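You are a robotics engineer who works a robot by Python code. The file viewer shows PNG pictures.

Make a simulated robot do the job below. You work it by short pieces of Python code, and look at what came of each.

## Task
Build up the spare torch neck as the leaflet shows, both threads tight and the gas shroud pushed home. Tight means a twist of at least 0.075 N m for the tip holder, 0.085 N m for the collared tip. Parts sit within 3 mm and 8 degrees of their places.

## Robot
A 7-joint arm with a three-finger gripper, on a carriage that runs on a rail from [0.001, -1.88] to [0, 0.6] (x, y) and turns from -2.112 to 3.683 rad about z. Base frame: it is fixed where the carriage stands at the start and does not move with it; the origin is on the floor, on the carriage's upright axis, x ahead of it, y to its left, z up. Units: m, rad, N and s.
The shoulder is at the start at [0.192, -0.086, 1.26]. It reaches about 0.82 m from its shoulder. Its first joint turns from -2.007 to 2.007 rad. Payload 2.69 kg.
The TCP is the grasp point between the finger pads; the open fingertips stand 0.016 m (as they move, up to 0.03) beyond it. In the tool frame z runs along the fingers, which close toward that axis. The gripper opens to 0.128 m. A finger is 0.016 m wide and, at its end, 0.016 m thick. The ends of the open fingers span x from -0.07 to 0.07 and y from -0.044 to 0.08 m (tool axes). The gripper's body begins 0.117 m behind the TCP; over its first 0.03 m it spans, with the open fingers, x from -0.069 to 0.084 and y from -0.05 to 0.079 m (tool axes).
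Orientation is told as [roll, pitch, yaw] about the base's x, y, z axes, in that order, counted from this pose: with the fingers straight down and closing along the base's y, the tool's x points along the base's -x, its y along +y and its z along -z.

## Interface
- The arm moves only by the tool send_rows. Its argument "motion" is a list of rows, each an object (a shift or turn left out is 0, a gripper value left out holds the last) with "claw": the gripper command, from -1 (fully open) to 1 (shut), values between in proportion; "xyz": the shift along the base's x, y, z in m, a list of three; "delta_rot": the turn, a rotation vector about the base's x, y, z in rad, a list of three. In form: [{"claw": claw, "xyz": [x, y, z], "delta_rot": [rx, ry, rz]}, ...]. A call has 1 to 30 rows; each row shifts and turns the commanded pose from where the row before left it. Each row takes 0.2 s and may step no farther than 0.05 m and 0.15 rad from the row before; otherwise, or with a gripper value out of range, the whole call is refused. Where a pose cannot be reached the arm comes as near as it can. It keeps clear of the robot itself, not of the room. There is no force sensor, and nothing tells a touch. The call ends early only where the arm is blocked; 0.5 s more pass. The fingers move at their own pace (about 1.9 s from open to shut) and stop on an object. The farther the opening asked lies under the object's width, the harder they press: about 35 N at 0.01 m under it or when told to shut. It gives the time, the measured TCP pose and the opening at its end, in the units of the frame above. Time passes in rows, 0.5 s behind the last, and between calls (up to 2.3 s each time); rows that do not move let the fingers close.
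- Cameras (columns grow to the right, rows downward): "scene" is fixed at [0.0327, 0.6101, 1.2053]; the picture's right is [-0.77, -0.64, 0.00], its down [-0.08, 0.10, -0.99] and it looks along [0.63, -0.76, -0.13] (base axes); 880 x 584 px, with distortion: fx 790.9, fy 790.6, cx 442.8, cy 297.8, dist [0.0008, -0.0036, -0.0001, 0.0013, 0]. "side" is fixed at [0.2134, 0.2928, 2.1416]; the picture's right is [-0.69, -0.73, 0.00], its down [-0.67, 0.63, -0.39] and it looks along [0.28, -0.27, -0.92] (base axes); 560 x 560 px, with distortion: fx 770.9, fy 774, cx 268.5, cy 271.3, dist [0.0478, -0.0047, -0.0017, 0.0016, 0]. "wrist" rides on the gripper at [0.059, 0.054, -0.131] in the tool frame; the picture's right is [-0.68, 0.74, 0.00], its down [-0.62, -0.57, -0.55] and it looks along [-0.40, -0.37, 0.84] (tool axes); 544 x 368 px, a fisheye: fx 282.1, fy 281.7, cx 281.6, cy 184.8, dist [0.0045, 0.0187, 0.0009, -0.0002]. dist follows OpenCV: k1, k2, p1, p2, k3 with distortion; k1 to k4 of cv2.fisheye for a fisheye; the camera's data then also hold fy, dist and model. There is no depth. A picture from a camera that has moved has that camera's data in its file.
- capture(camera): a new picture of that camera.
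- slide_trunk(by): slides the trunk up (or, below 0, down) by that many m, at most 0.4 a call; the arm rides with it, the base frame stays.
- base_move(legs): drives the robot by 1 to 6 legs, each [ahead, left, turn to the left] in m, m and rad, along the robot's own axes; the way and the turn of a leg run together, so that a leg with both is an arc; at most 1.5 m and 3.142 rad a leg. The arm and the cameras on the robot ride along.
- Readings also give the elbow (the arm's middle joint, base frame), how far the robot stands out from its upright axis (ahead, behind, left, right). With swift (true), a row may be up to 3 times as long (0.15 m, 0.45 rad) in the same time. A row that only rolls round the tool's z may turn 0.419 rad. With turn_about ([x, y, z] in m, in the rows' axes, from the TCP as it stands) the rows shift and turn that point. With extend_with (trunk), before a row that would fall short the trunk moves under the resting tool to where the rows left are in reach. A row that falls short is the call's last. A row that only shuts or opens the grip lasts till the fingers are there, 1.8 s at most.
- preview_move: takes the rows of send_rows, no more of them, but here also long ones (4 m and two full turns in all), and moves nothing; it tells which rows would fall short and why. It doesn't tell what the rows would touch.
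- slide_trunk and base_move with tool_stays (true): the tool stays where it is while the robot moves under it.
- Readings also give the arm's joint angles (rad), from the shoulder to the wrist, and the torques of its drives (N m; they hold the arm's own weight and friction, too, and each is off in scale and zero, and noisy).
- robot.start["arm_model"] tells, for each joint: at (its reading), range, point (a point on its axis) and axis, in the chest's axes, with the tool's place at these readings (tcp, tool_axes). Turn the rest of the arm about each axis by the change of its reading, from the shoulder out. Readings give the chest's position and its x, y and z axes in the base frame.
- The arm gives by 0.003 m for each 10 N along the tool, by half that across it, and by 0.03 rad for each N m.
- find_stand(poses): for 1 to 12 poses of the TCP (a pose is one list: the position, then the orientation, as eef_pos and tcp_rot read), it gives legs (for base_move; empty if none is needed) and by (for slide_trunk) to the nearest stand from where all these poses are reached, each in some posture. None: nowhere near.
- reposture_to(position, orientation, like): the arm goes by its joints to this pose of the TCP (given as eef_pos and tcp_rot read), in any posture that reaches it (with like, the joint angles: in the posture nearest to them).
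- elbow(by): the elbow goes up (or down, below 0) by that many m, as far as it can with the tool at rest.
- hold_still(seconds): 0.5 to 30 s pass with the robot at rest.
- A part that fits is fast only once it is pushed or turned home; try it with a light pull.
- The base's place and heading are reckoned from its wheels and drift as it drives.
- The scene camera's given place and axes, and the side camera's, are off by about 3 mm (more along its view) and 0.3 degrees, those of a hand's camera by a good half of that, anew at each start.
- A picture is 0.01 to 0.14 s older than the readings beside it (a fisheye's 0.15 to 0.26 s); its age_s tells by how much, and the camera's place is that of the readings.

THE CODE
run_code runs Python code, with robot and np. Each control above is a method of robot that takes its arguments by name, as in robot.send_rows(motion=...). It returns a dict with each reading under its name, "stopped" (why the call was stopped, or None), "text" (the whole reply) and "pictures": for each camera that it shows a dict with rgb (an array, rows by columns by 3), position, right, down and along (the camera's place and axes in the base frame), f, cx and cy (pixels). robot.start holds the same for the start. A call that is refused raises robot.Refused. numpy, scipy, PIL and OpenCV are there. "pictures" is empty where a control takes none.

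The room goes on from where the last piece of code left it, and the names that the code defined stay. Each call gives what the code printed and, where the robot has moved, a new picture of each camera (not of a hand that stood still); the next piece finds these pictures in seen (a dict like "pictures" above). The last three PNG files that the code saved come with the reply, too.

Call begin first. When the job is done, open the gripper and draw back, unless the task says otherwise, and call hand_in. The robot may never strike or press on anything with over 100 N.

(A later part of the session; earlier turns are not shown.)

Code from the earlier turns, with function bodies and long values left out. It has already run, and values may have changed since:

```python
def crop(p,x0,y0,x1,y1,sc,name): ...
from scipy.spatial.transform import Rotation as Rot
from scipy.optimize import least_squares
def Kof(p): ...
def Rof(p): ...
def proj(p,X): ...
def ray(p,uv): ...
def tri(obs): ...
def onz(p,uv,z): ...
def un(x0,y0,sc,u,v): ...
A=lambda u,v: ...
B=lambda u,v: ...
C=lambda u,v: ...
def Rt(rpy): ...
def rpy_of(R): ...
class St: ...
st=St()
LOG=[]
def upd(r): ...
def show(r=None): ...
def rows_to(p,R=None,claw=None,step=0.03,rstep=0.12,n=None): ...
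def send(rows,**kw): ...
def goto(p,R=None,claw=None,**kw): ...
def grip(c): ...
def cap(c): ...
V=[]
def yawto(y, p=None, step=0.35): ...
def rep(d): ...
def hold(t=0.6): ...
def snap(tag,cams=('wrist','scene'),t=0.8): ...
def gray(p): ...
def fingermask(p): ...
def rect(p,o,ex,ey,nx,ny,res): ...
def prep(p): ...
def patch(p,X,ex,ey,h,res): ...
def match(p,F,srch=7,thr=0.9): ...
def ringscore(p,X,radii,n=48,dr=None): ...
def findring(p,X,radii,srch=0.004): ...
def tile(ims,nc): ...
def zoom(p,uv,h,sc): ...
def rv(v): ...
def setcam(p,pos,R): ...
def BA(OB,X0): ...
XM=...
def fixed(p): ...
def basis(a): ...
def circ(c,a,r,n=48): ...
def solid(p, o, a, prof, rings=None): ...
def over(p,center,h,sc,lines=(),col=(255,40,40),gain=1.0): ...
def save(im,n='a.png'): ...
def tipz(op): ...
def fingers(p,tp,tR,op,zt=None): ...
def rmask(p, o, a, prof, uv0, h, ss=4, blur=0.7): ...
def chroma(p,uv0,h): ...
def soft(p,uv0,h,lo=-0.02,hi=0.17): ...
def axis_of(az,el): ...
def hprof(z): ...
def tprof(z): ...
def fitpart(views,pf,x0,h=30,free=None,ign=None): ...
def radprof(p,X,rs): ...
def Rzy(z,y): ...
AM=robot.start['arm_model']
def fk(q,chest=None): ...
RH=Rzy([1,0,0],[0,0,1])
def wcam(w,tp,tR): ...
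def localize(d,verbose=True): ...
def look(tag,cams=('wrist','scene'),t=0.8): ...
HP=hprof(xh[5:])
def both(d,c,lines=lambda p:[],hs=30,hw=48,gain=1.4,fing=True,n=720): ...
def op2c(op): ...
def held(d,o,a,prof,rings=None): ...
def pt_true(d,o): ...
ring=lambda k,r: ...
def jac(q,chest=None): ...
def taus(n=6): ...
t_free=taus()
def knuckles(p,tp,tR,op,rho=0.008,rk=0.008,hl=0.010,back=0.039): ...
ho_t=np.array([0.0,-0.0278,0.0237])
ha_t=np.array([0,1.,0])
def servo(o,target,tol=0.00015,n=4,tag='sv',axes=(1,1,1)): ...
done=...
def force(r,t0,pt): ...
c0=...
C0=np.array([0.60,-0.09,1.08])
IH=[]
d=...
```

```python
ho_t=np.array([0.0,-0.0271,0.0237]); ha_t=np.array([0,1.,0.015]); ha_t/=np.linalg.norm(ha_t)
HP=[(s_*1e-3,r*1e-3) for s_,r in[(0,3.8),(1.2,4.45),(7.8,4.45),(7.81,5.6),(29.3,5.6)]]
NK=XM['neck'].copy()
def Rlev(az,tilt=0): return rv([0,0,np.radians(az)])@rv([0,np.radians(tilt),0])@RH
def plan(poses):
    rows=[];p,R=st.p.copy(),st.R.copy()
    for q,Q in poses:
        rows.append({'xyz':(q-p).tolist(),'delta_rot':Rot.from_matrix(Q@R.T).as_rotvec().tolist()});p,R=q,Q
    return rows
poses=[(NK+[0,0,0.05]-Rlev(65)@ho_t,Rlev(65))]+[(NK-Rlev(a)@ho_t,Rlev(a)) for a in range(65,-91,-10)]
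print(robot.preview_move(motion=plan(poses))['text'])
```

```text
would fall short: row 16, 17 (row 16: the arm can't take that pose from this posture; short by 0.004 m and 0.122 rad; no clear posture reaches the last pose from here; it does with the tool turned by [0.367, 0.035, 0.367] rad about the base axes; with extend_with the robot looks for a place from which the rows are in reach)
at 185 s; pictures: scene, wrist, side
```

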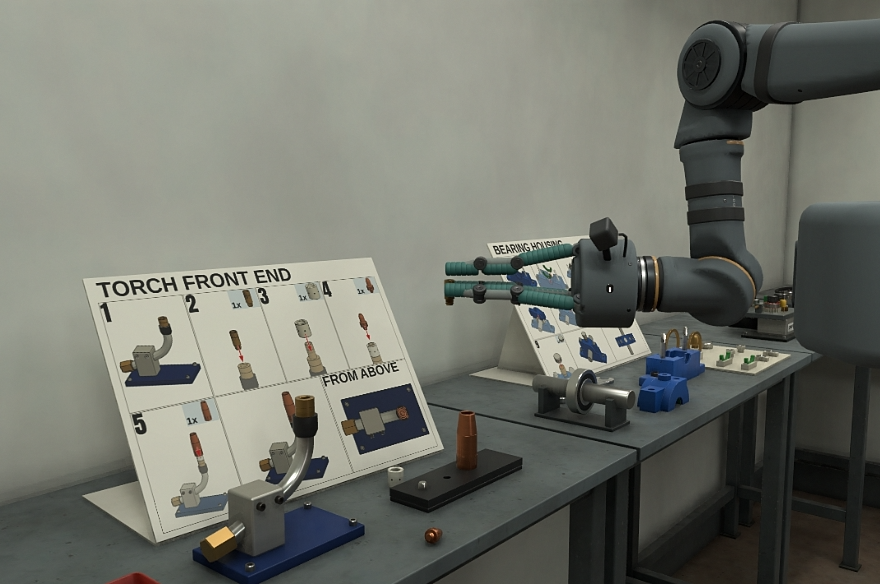

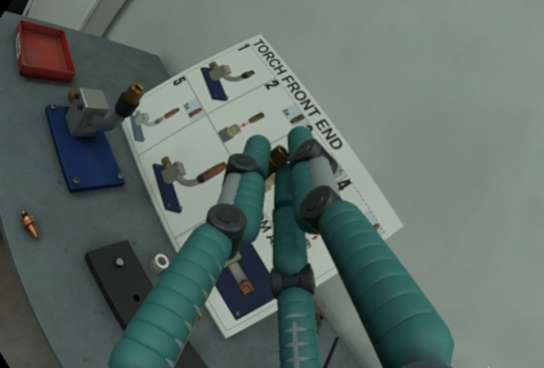

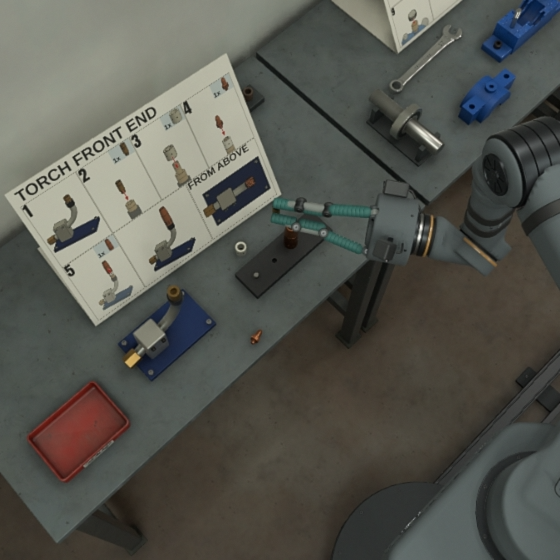

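```python
R=Rlev(62,-0.8)
goto(NK+[0,0,0.07]-R@ho_t,R,step=0.012,rstep=0.06); goto(NK+[0,0,0.02]-R@ho_t,step=0.008); goto(NK+[0.0005,0.0003,0.005]-R@ho_t,step=0.003)
d=look('overneck'); show(); print('stub-neck',(pt_true(d,ho_t)-NK)*1e3)
t_free=taus(4)
neckl=lambda p:solid(p,NK,[0,0,-1],[(0,.01),(.02,.01)],[0])+ring('neck',.006)
save(both(d,pt_true(d,ho_t+[0,.003,0]),lambda p:held(d,ho_t,ha_t,HP,[0,4])(p)+neckl(p),hs=30,hw=42,gain=1.5,fing=False))
```

```text
overneck n 16 med 0.15 true [ 633.51   69.32 1032.08] true-cmd [-0.63 -0.48  0.83] true-read [-0.09  0.62 -0.22] rot-cmd [-0.1  4.  -2.4] open 0.0145
t 194.4 pos [0.6336, 0.0687, 1.0323] rot [1.583, 0.003, -0.492] open 0.0145 
 q [1.012, -0.888, 1.606, 1.361, -0.625, -1.841, 2.32] tau [0.34, 0.3, -15.02, -1.98, 0.49, -1.45, 0.0] cmd [0.6341 0.0698 1.0312] [ 1.5848 -0.     -0.4887]
stub-neck [-0.183  -0.2127  5.7853]
at 198 s; pictures: scene, wrist, side, a.png
```

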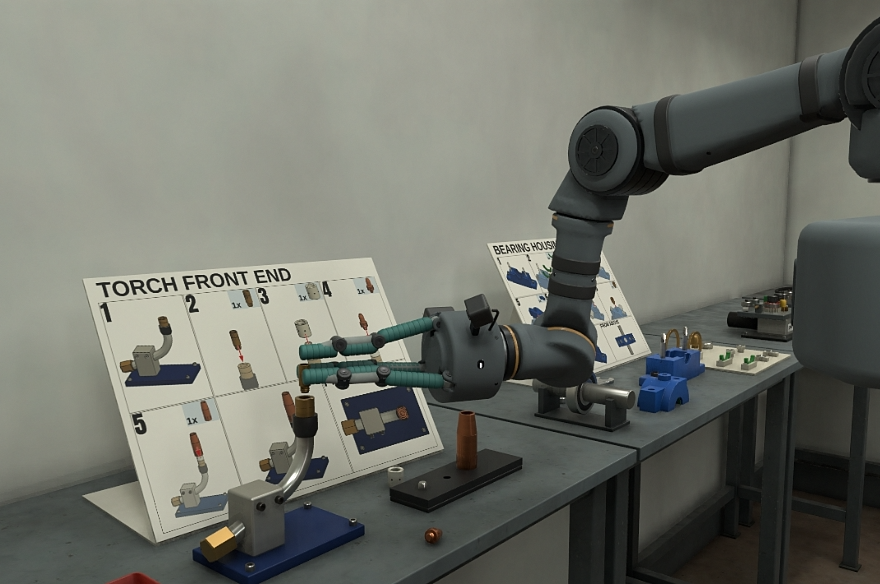

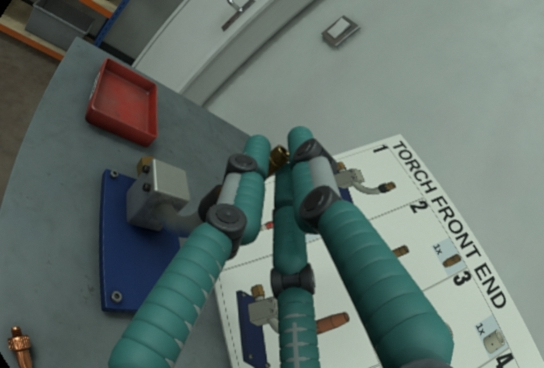

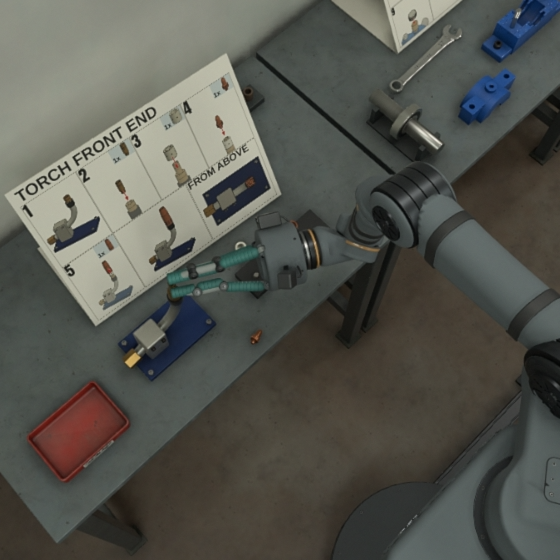

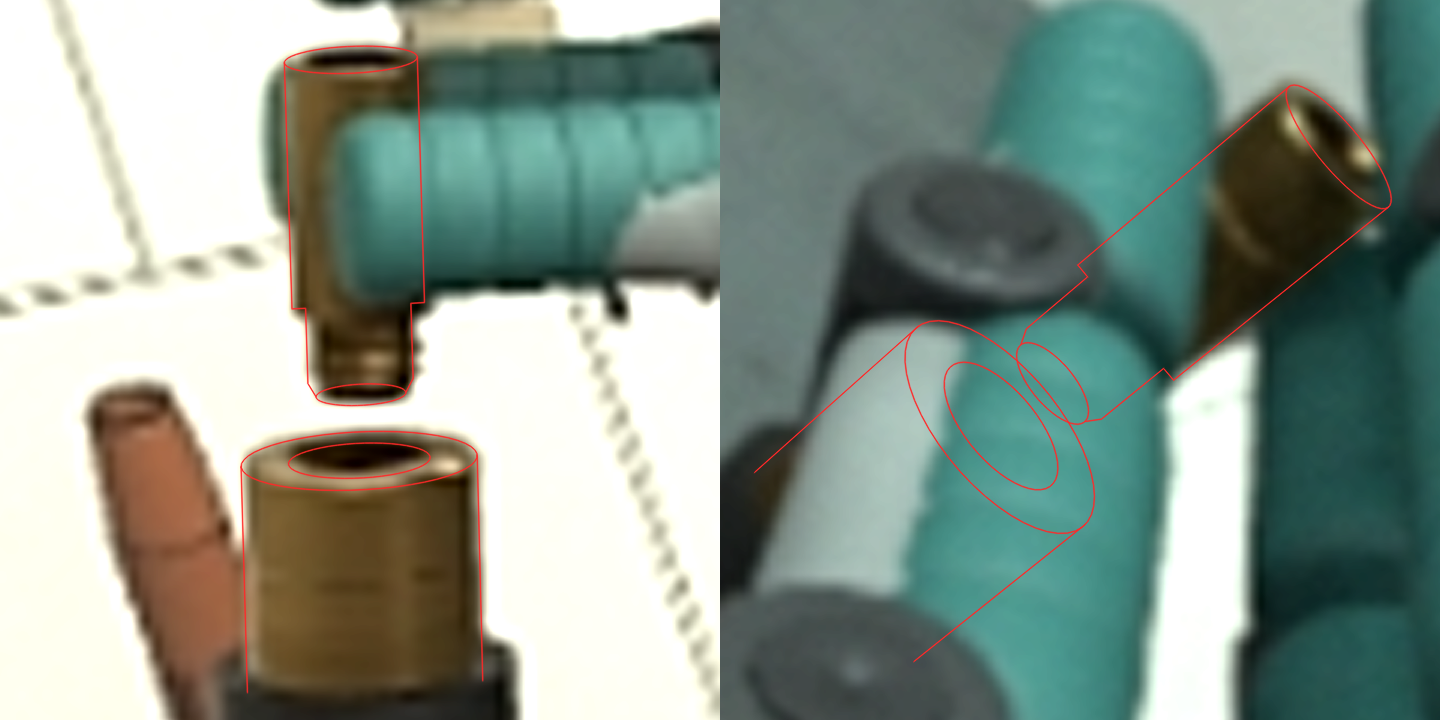

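```python
goto(st.p+[0.0003,0.0003,-0.005],step=0.0012)
for i in range(9):
    goto(st.p+[0,0,-0.001],n=2); d=localize(snap('pr',t=0.5),verbose=False); F=force(d['r'],t_free,NK)
    print('stub-neck',((pt_true(d,ho_t)-NK)*1e3).round(2),'cmd',((st.p+st.R@ho_t-NK)*1e3).round(2),'F',F.round(1))
    if F[2]>2.0 or np.linalg.norm(F)>4: break
save(both(d,pt_true(d,ho_t+[0,.008,0]),lambda p:held(d,ho_t,ha_t,HP,[0,4])(p)+neckl(p),hs=30,hw=42,gain=1.3,fing=False))
```

```text
stub-neck [ 0.48  0.03 -0.79] cmd [ 0.8  0.6 -1. ] F [-0.   0.2  0.2]
stub-neck [ 0.59  0.07 -1.06] cmd [ 0.8  0.6 -2. ] F [0.2 0.1 3.1]
at 204 s; pictures: scene, wrist, side, a.png
```

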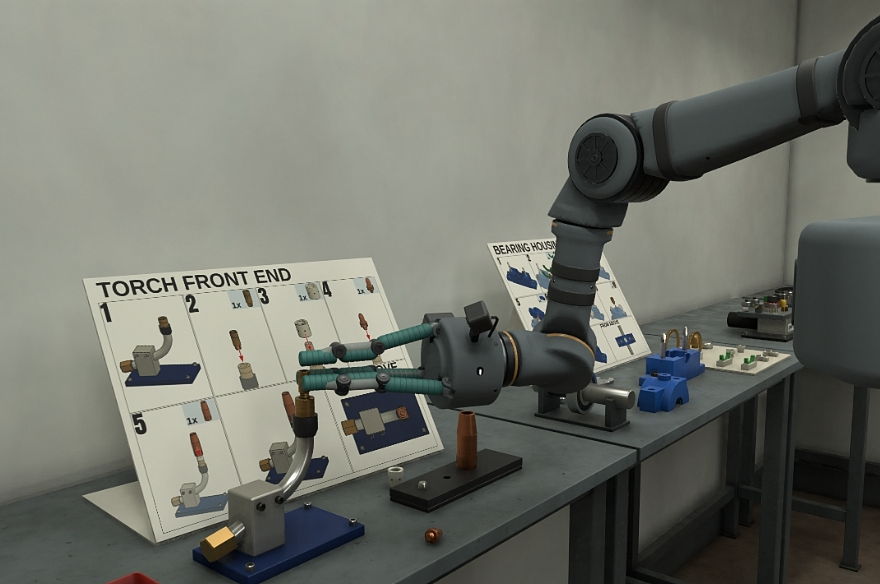

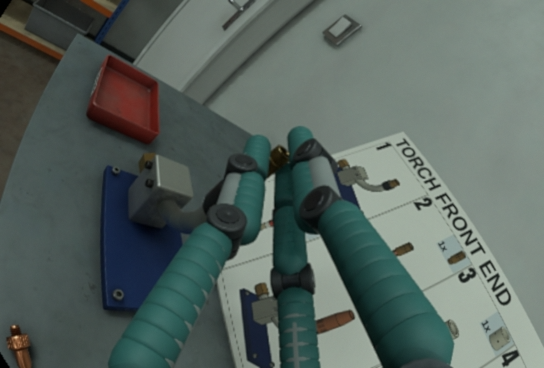

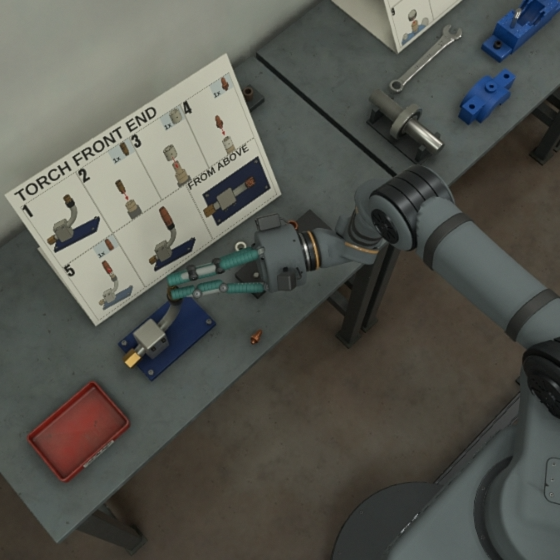

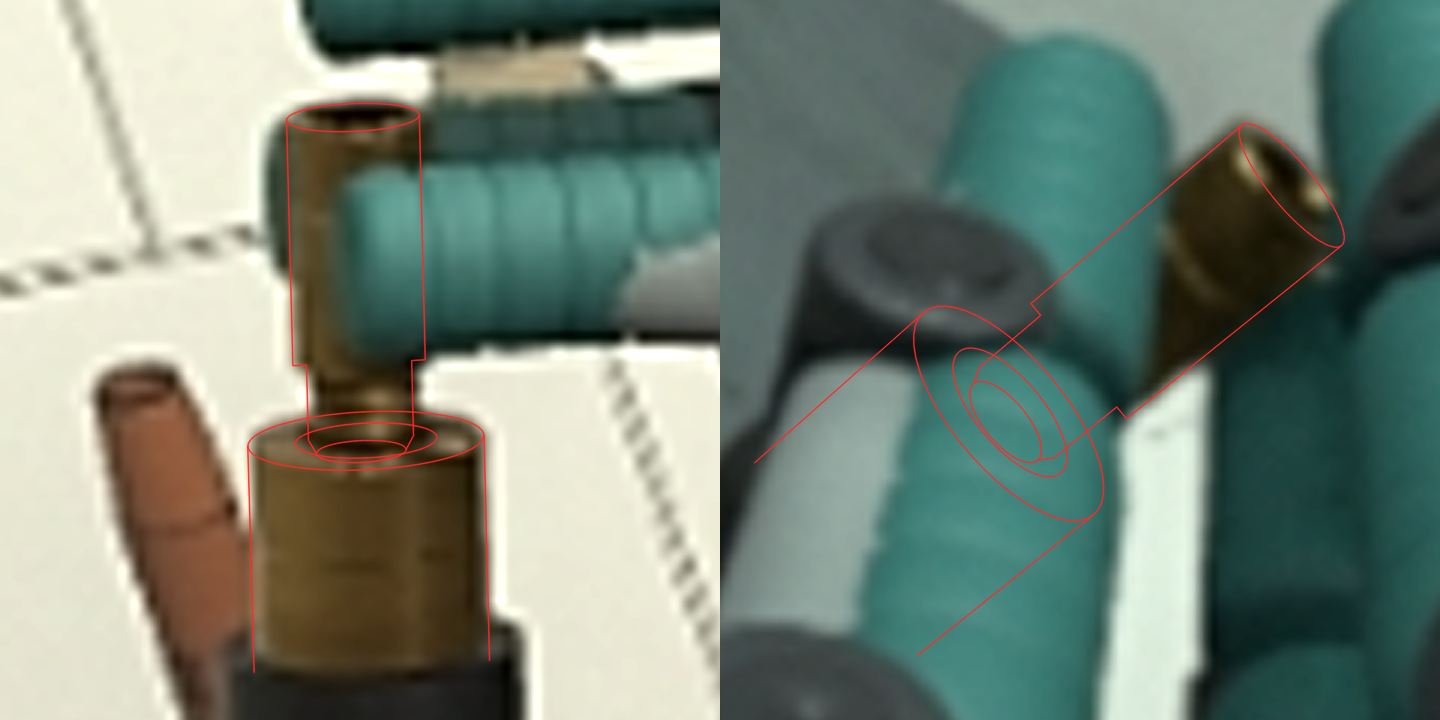

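```python
def status(tag='s',pt=None,o=None,ref=None):
    d=localize(snap(tag,t=0.5),verbose=False); F=force(d['r'],t_free,NK)
    print(tag,'stub-neck',((pt_true(d,ho_t)-NK)*1e3).round(2),'cmd',((st.p+st.R@ho_t-NK)*1e3).round(2),'F',F.round(1),'tau7',d['r']['joint torques'][6],'op',d['open'])
    return d
c0=st.p+[-0.0003,0,0]
for dx,dy in[(-0.8,0),(0,0.8),(0.8,0),(0,-0.8),(0,0)]:
    goto(c0+[dx*1e-3,dy*1e-3,0],n=3); d=status('w')
save(both(d,pt_true(d,ho_t+[0,.008,0]),lambda p:held(d,ho_t,ha_t,HP,[0,4])(p)+neckl(p),hs=30,hw=42,gain=1.3,fing=False))
```

```text
w stub-neck [ 0.16  0.33 -1.18] cmd [-0.3  0.6 -2. ] F [ 0.9 -0.2  3.1] tau7 -0.01 op 0.0145
w stub-neck [ 0.4   0.42 -1.07] cmd [ 0.5  1.4 -2. ] F [-0.1 -1.4  3.2] tau7 -0.02 op 0.0145
w stub-neck [ 0.43  0.49 -1.11] cmd [ 1.3  0.6 -2. ] F [-1.1 -1.1  3.3] tau7 -0.02 op 0.0145
w stub-neck [ 0.29 -0.29 -0.7 ] cmd [ 0.5 -0.2 -2. ] F [ 0.1 -0.   3.2] tau7 -0.05 op 0.0145
w stub-neck [ 0.3  -0.25 -0.74] cmd [ 0.5  0.6 -2. ] F [ 0.2 -0.1  3.1] tau7 -0.01 op 0.0145
at 216 s; pictures: scene, wrist, side, a.png
```

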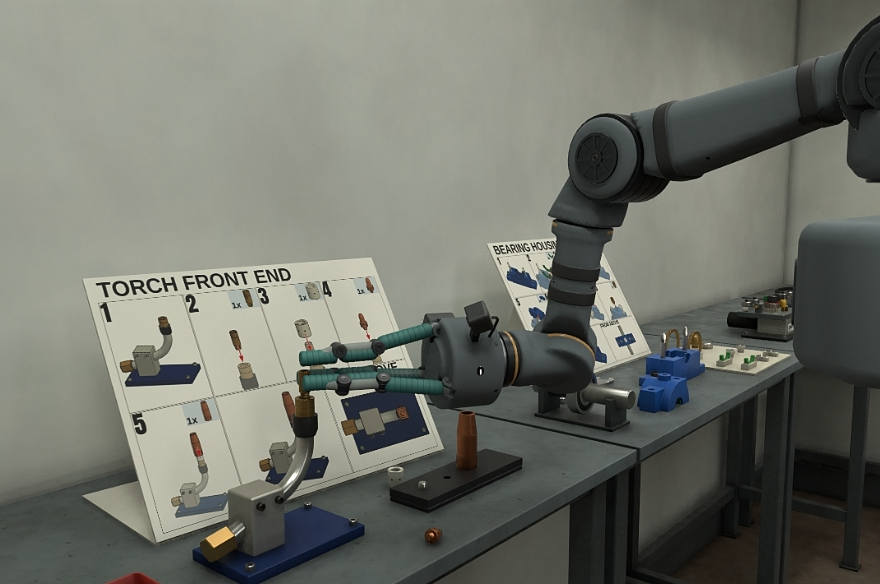

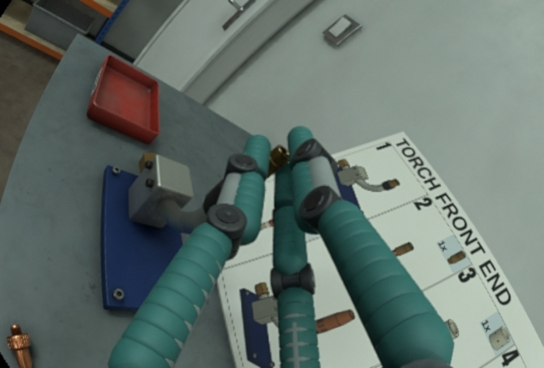

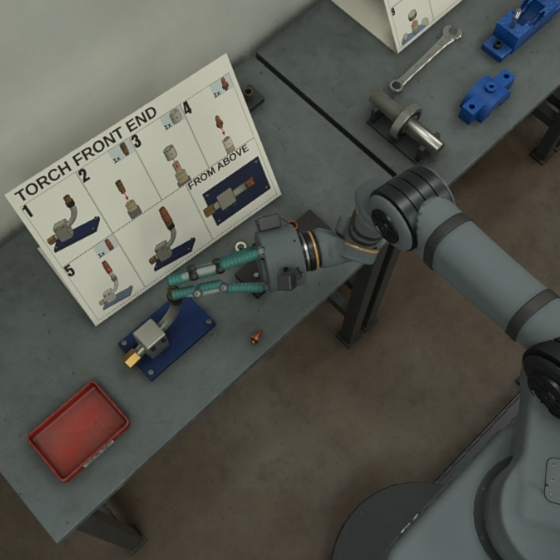

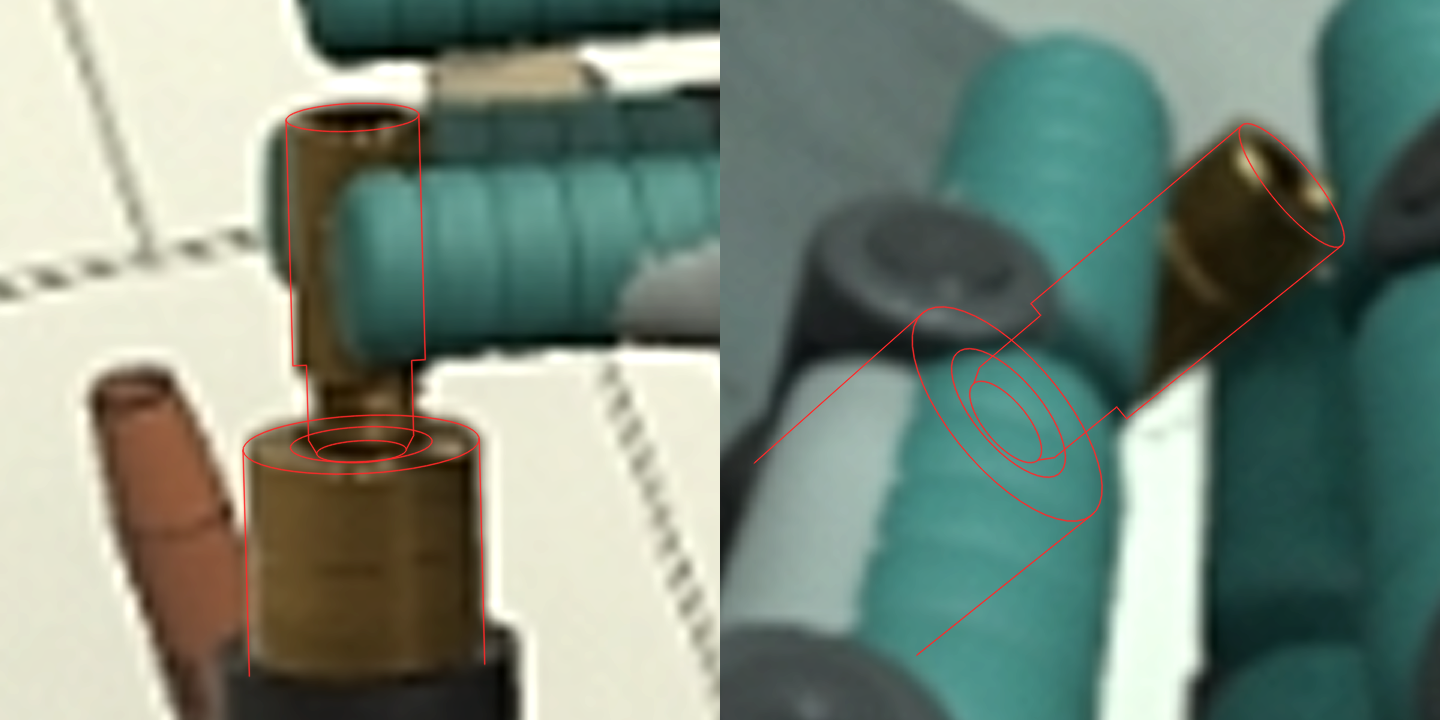

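```python
def probe(maxn=8,lim=1.5,dz=0.001):
    for i in range(maxn):
        goto(st.p+[0,0,-dz],n=2); r=hold(0.5); F=force(r,t_free,NK)
        if F[2]>lim or np.linalg.norm(F)>4: break
    return status('probe')
goto(st.p+[0,0,0.0025],n=3); goto(st.p+[0.0006,0.0006,0],n=2); d=status('free')
d=probe()
save(both(d,pt_true(d,ho_t+[0,.008,0]),lambda p:held(d,ho_t,ha_t,HP,[0,4])(p)+neckl(p),hs=30,hw=42,gain=1.1,fing=False))
```

```text
free stub-neck [1.27 0.98 1.46] cmd [1.1 1.2 0.5] F [ 0.1  0.3 -0.1] tau7 0.01 op 0.0145
probe stub-neck [ 1.16  0.99 -0.52] cmd [ 1.1  1.2 -2.5] F [-0.1 -0.1  5. ] tau7 -0.02 op 0.0145
at 225 s; pictures: scene, wrist, side, a.png
```

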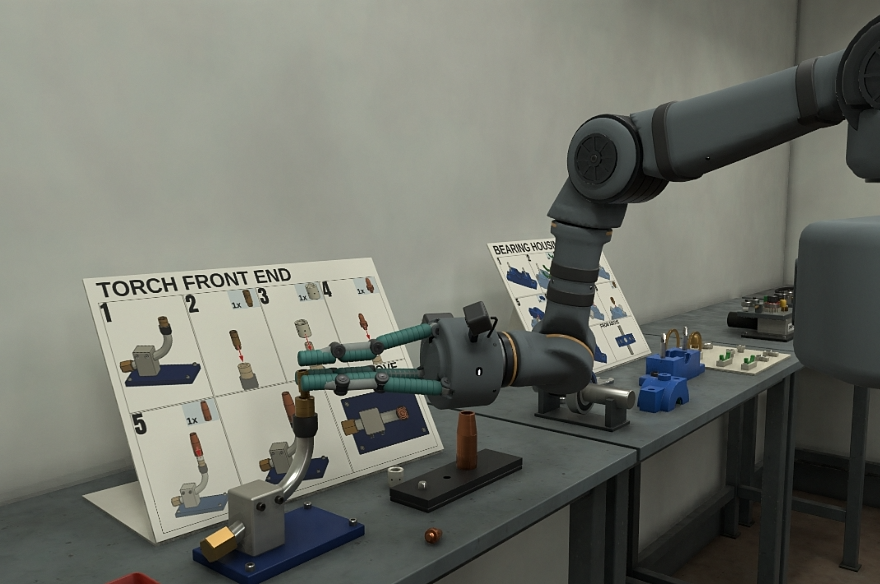

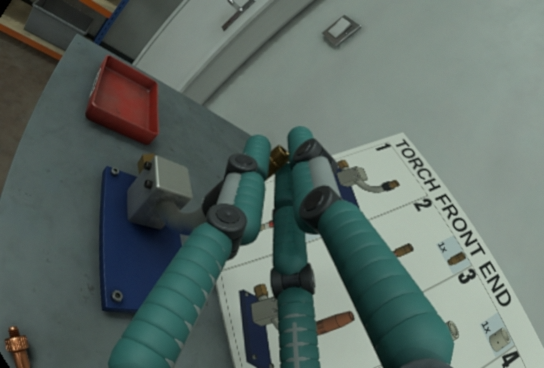

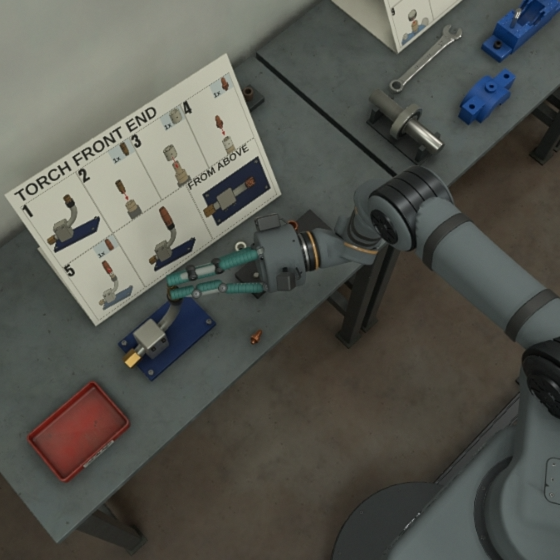

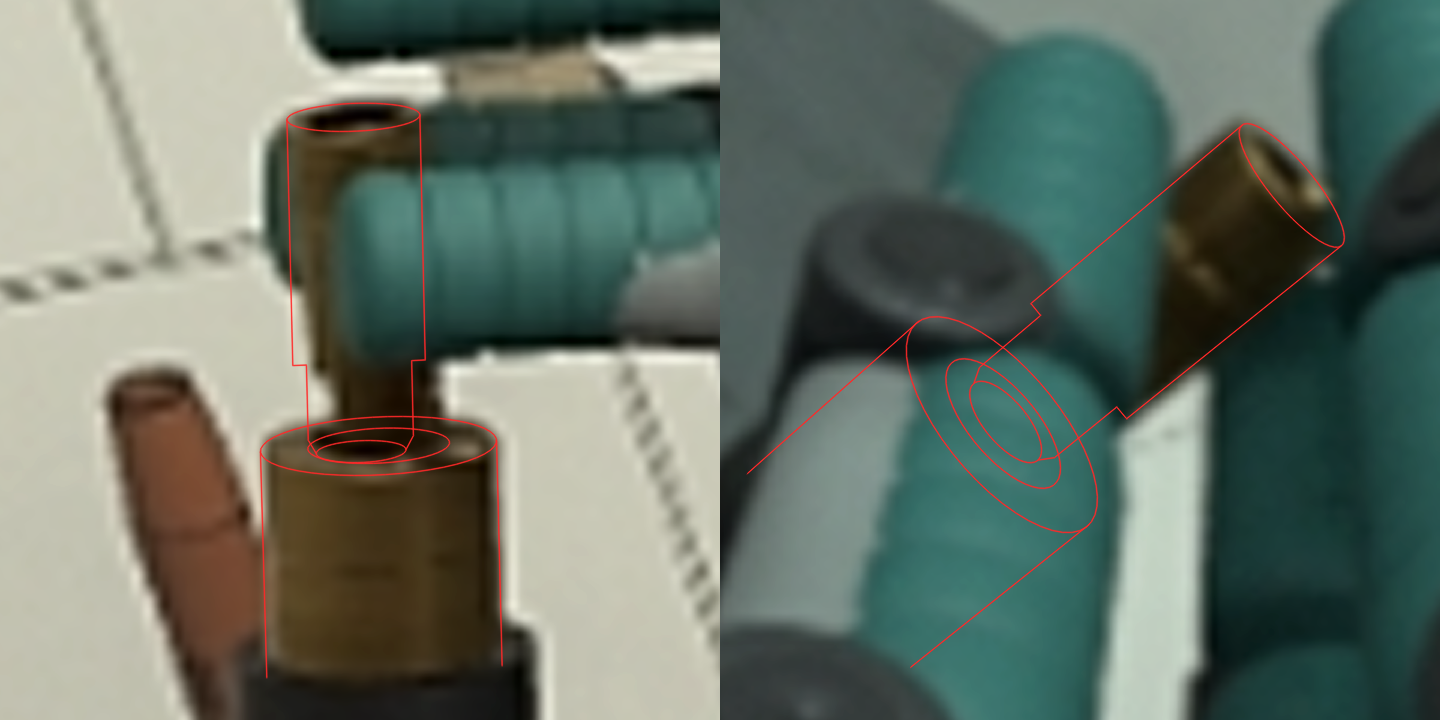

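```python
goto(st.p+[0,0,0.0012],n=2); d=status('unload')
seq=V[-12:]
print([e['tag'] for e in seq])
save(tile([over(e['S'],NK+[0,0,0.012],22,8,held(e,ho_t,ha_t,HP,[0,4])(e['S'])+neckl(e['S']),gain=1.2) for e in seq],4))
```

```text
unload stub-neck [ 1.15  0.92 -0.44] cmd [ 1.1  1.2 -1.3] F [ 0.1 -0.1  3.1] tau7 -0.01 op 0.0145
['ih35', 'overneck', 'pr', 'pr', 'w', 'w', 'w', 'w', 'w', 'free', 'probe', 'unload']
at 226 s; pictures: scene, wrist, side, a.png
```

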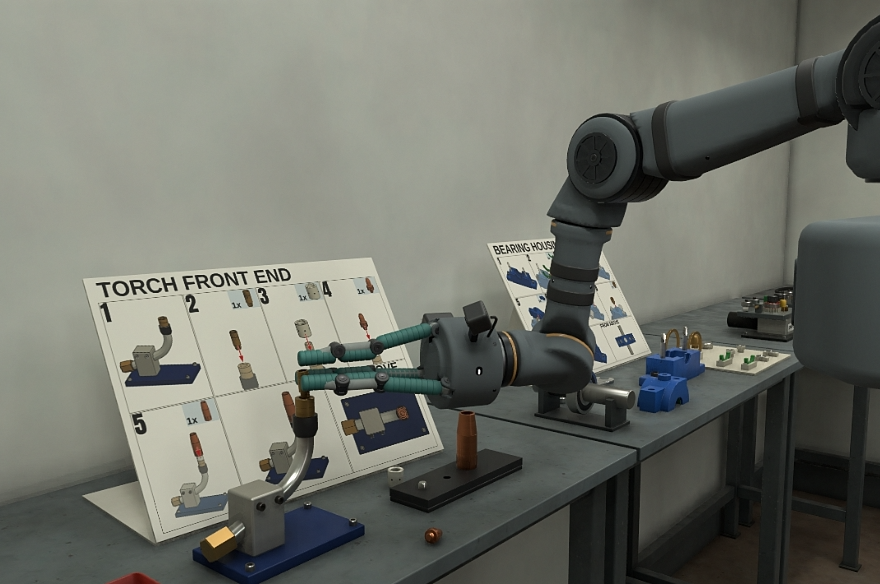

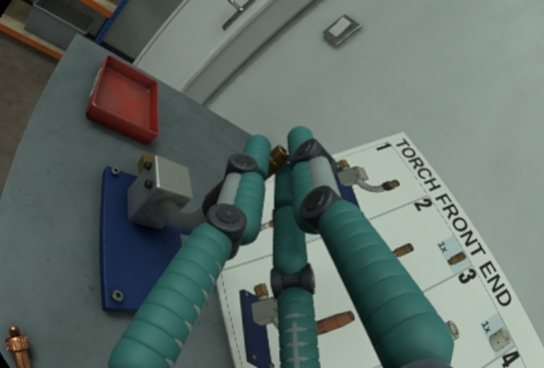

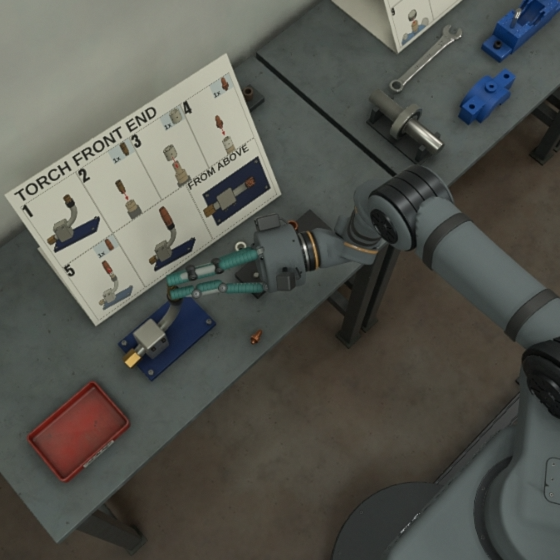

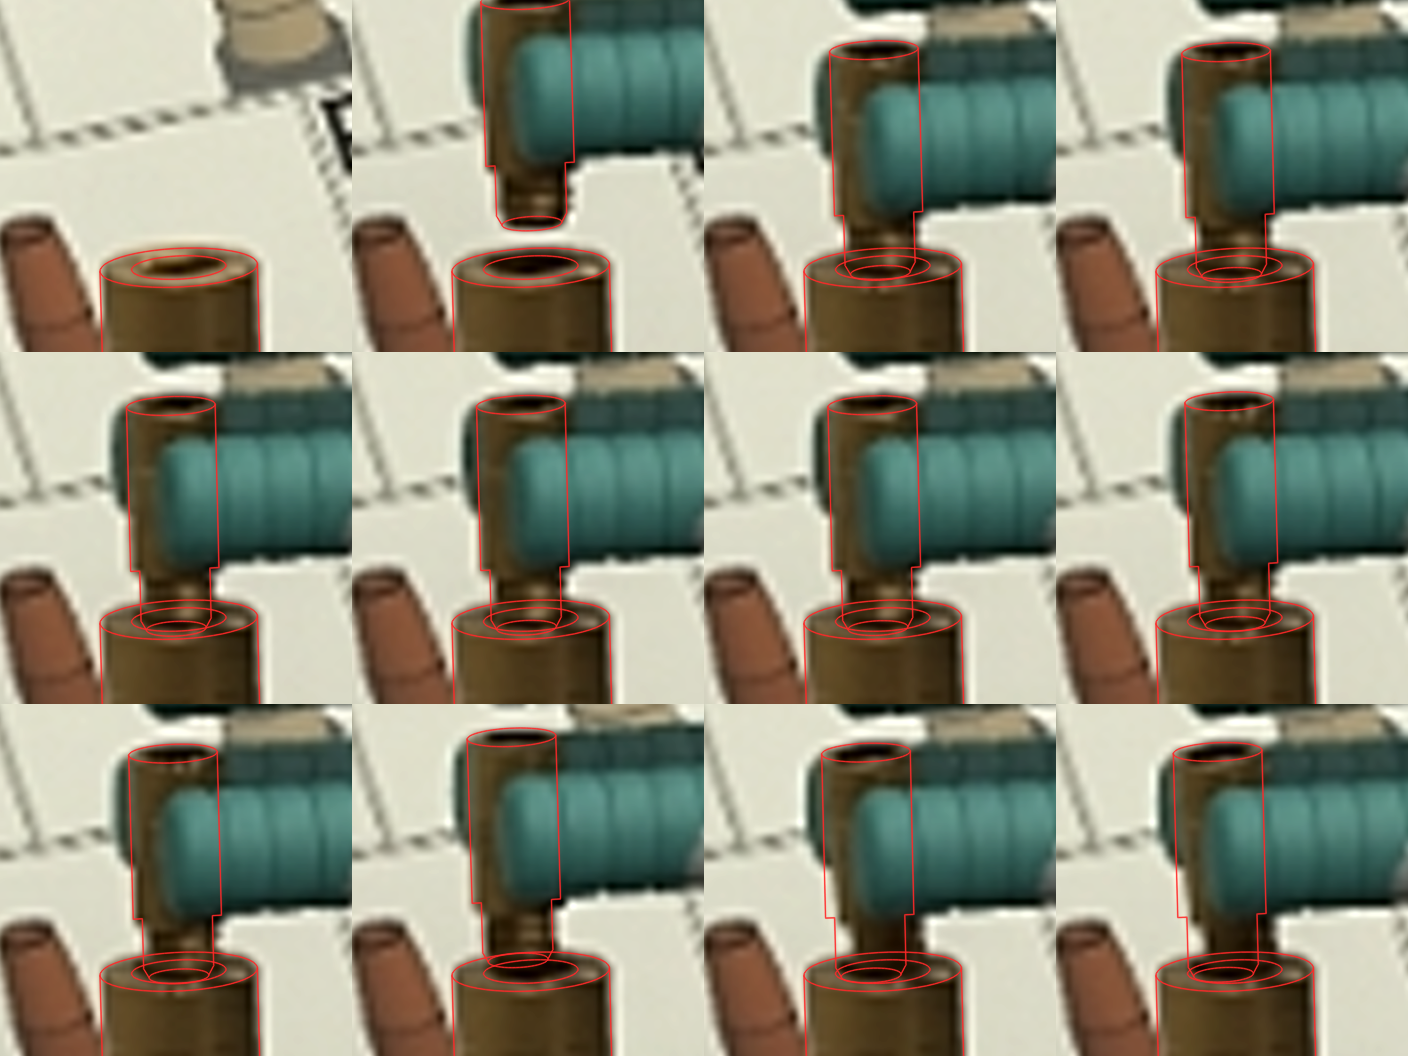

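```python
def neckview(ds,h=22,sc=10,gain=1.2,nc=3):
    return tile([over(e['S'],NK+[0,0,0.012],h,sc,solid(e['S'],NK-[0,0,0.001],[0,0,1],HP,[4])+neckl(e['S']),gain=gain) for e in ds],nc)
zt=st.R[:,2]*[1,1,0]; ds=[]
for i in range(3):
    goto(st.p-zt*0.0009+[0,0,0.0001],n=3); ds.append(status('str'))
save(neckview(ds))
```

```text
str stub-neck [ 0.85  0.89 -0.67] cmd [ 0.68  0.41 -1.2 ] F [1.4 0.8 3.1] tau7 0.03 op 0.0145
str stub-neck [ 0.87  0.79 -0.53] cmd [ 0.26 -0.39 -1.1 ] F [0.7 1.4 3.2] tau7 0.0 op 0.0145
str stub-neck [ 0.48  0.27 -1.08] cmd [-0.17 -1.18 -1.  ] F [1.4 1.9 0.4] tau7 -0.03 op 0.0145
at 230 s; pictures: scene, wrist, side, a.png
```

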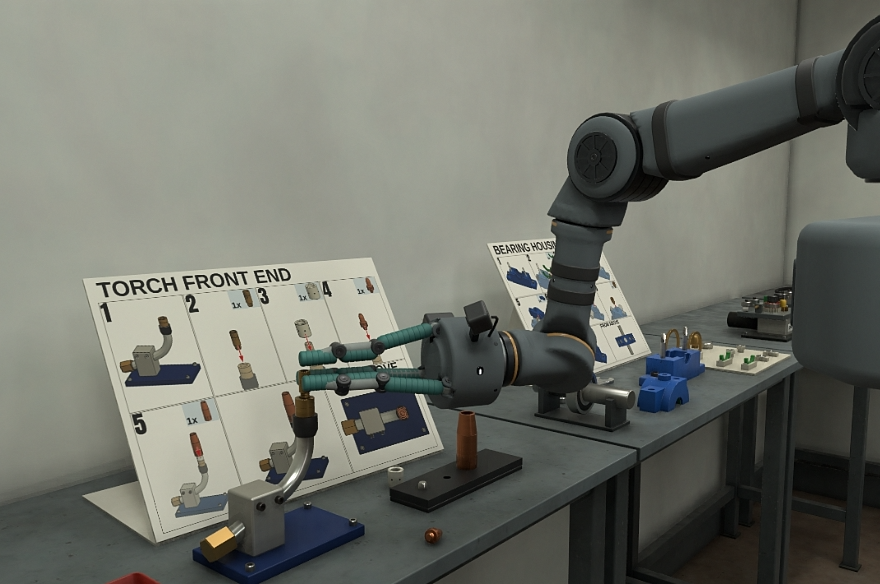

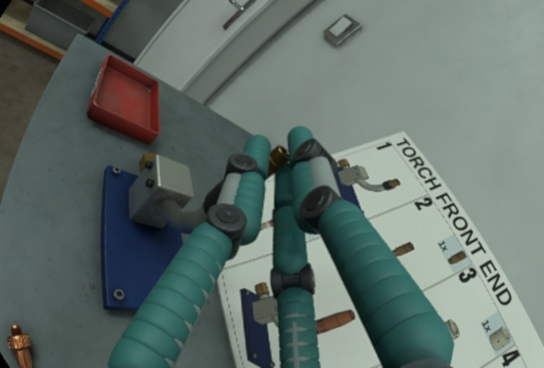

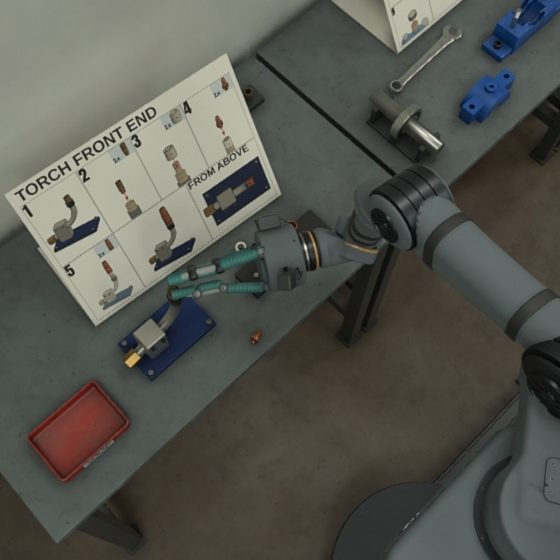

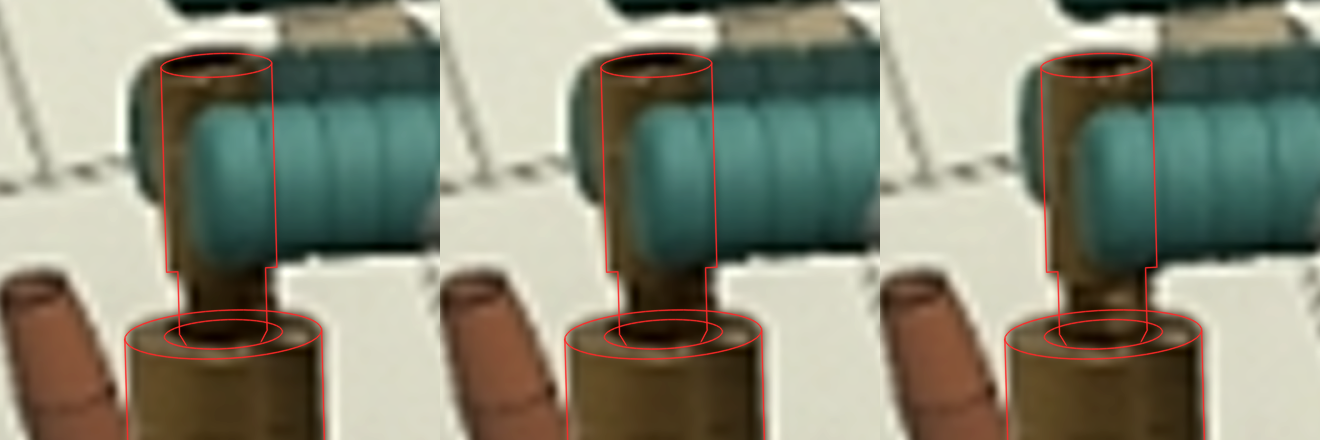

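```python
goto(st.p+[0.0003,0.0008,0],n=3); ds=[status('ease')]
for i in range(2):
    goto(st.p+[0,0,-0.0008],n=3); ds.append(status('push'))
save(neckview(ds))
```

```text
ease stub-neck [ 0.52  0.01 -1.05] cmd [ 0.13 -0.38 -1.  ] F [0.7 2.2 0.8] tau7 -0.01 op 0.0145
push stub-neck [ 0.55 -0.09 -0.78] cmd [ 0.13 -0.38 -1.8 ] F [0.5 2.1 3.1] tau7 -0.03 op 0.0145
push stub-neck [ 0.59 -0.09 -0.75] cmd [ 0.13 -0.38 -2.6 ] F [0.3 1.9 5.1] tau7 -0.01 op 0.0145
at 237 s; pictures: scene, wrist, side, a.png
```

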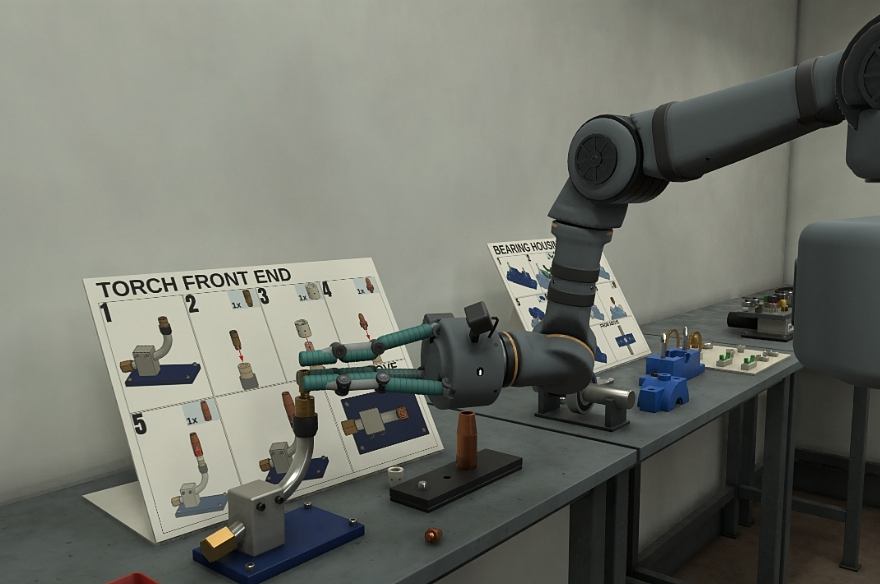

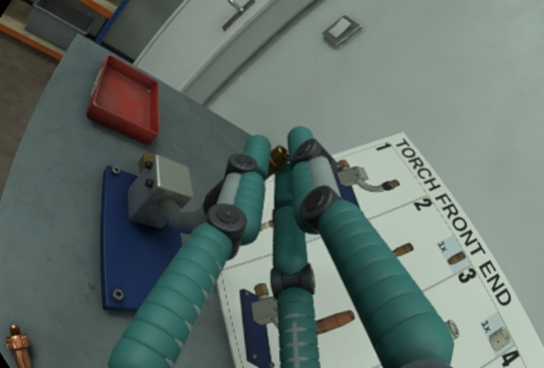

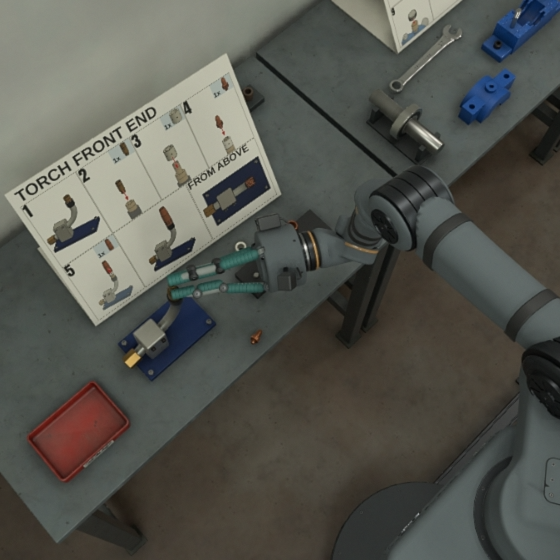

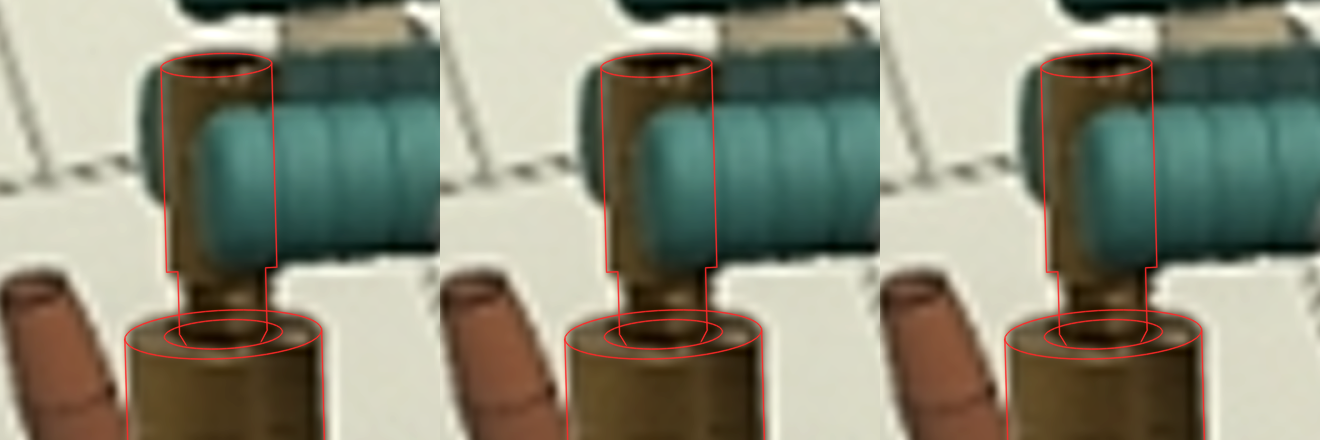

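```python
def frames(q):
    T=np.eye(4); A=[];Pp=[];Rs=[]
    for j in range(7):
        a=np.array(AM['axis'][j]);a/=np.linalg.norm(a);pt=np.array(AM['point'][j]);R=rv(a*(q[j]-AM['at'][j]))
        Pp.append(T[:3,:3]@pt+T[:3,3]);A.append(T[:3,:3]@a); M=np.eye(4);M[:3,:3]=R;M[:3,3]=pt-R@pt;T=T@M;Rs.append(T[:3,:3].copy())
    return np.array(A),np.array(Pp),Rs
def regress(q):
    A_,P_,Rs=frames(q); Y=np.zeros((7,28)); g=np.array([0,0,9.81])
    for j in range(7):
        w=np.cross(g,A_[j])
        for k in range(j,7):
            Y[j,4*k]=w@(P_[k]-P_[j]); Y[j,4*k+1:4*k+4]=w@Rs[k]
    return Y
CONTACT=[(127,133.5),(151,166),(200,1e9)]
def fitgrav():
    global GT,GS,GB
    L=[l for l in LOG if not any(a<=l['time_s']<=b for a,b in CONTACT)]
    Y=np.array([regress(l['joint angles']) for l in L]); T=np.array([l['joint torques'] for l in L]); w=1/np.array([.15,.2,.2,.15,.07,.06,.03])
    def res(x): return np.r_[(((Y@x[:28])*(1+x[28:35])+x[35:]-T)*w).ravel(),x[:28]/np.tile([3,.3,.3,.3],7),x[28:35]/.05]
    r=least_squares(res,np.zeros(42),loss='soft_l1'); GT,GS,GB=r.x[:28],1+r.x[28:35],r.x[35:]
    print(len(L),'resid sd',((Y@GT)*GS+GB-T).std(0),GS,GB)
fitgrav()
def tgrav(q): return (regress(q)@GT)*GS+GB
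def Fext(r,pt): return force(r,tgrav(r['joint angles']),pt)
for e in V[-16:]: print(e['tag'],Fext(e['r'],NK).round(1))
```

```text
122 resid sd [0.1988 0.2468 0.1786 0.1278 0.0806 0.0623 0.0286] [1.     1.     0.9905 0.7289 1.1859 0.9891 1.0001] [ 0.2507  0.2902  1.3941  0.7941  0.026   0.0689 -0.0057]
pr [-0.   0.2  0.1]
pr [0.2 0.1 3.1]
w [ 0.9 -0.2  3.1]
w [-0.1 -1.4  3.2]
w [-1.1 -1.1  3.2]
w [ 0.1 -0.   3.1]
w [ 0.1 -0.1  3.1]
free [ 0.2  0.3 -0.1]
probe [-0.1 -0.1  5. ]
unload [ 0.1 -0.1  3.1]
str [1.4 0.8 3.1]
str [0.7 1.4 3.2]
str [1.4 1.9 0.3]
ease [0.7 2.2 0.8]
push [0.5 2.1 3. ]
push [0.4 1.9 5. ]
at 237 s; pictures: none, as the robot has not moved
```

```python
def status(tag='s',o=None):
    o=ho_t if o is None else o
    d=localize(snap(tag,t=0.5),verbose=False); d['F']=F=Fext(d['r'],NK)
    print(tag,'stub-neck',((pt_true(d,o)-NK)*1e3).round(2),'cmd',((st.p+st.R@o-NK)*1e3).round(2),'F',F.round(1),'tau7',d['r']['joint torques'][6],'op',d['open'])
    return d
def swing(daz,dc,o,n=4):
    c=st.p+st.R@o; R=st.R.copy(); poses=[]
    for i in range(1,n+1):
        Q=rv([0,0,np.radians(daz)*i/n])@R; poses.append((c+np.array(dc)*i/n-Q@o,Q))
    send(plan(poses))
goto(st.p+[0.0002,0.0006,0.0004],n=3); d=status('go'); ds=[d]
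az=62
for i in range(5):
    F=d['F']; dc=np.clip(np.array([F[0]*0.15,F[1]*0.15,(F[2]-3.5)*0.2]),-0.5,0.5)*1e-3
    swing(-10,dc,ho_t); az-=10; d=status('az%d'%az); ds.append(d)
    if np.linalg.norm(d['F'])>9: break
save(neckview(ds))
```

```text
go stub-neck [ 0.69 -0.03 -1.06] cmd [ 0.33  0.22 -2.2 ] F [-1.3  1.   5.1] tau7 -0.03 op 0.0145
az52 stub-neck [ 0.61  0.01 -1.16] cmd [ 0.14  0.36 -1.88] F [-0.5  0.6  3.2] tau7 -0.03 op 0.0145
az42 stub-neck [ 0.9  -0.04 -1.14] cmd [ 0.06  0.45 -1.93] F [-0.4  0.4  3.2] tau7 0.0 op 0.0145
az32 stub-neck [ 0.78 -0.35 -1.29] cmd [ 0.01  0.52 -2.  ] F [-1.3  0.4  3.7] tau7 0.02 op 0.0145
az22 stub-neck [ 0.53 -0.34 -1.53] cmd [-0.18  0.57 -1.96] F [-0.3 -0.7  3.8] tau7 0.06 op 0.0145
az12 stub-neck [ 0.28 -0.47 -1.52] cmd [-0.23  0.47 -1.9 ] F [-0.4 -0.4  3.7] tau7 0.05 op 0.0145
at 246 s; pictures: scene, wrist, side, a.png
```

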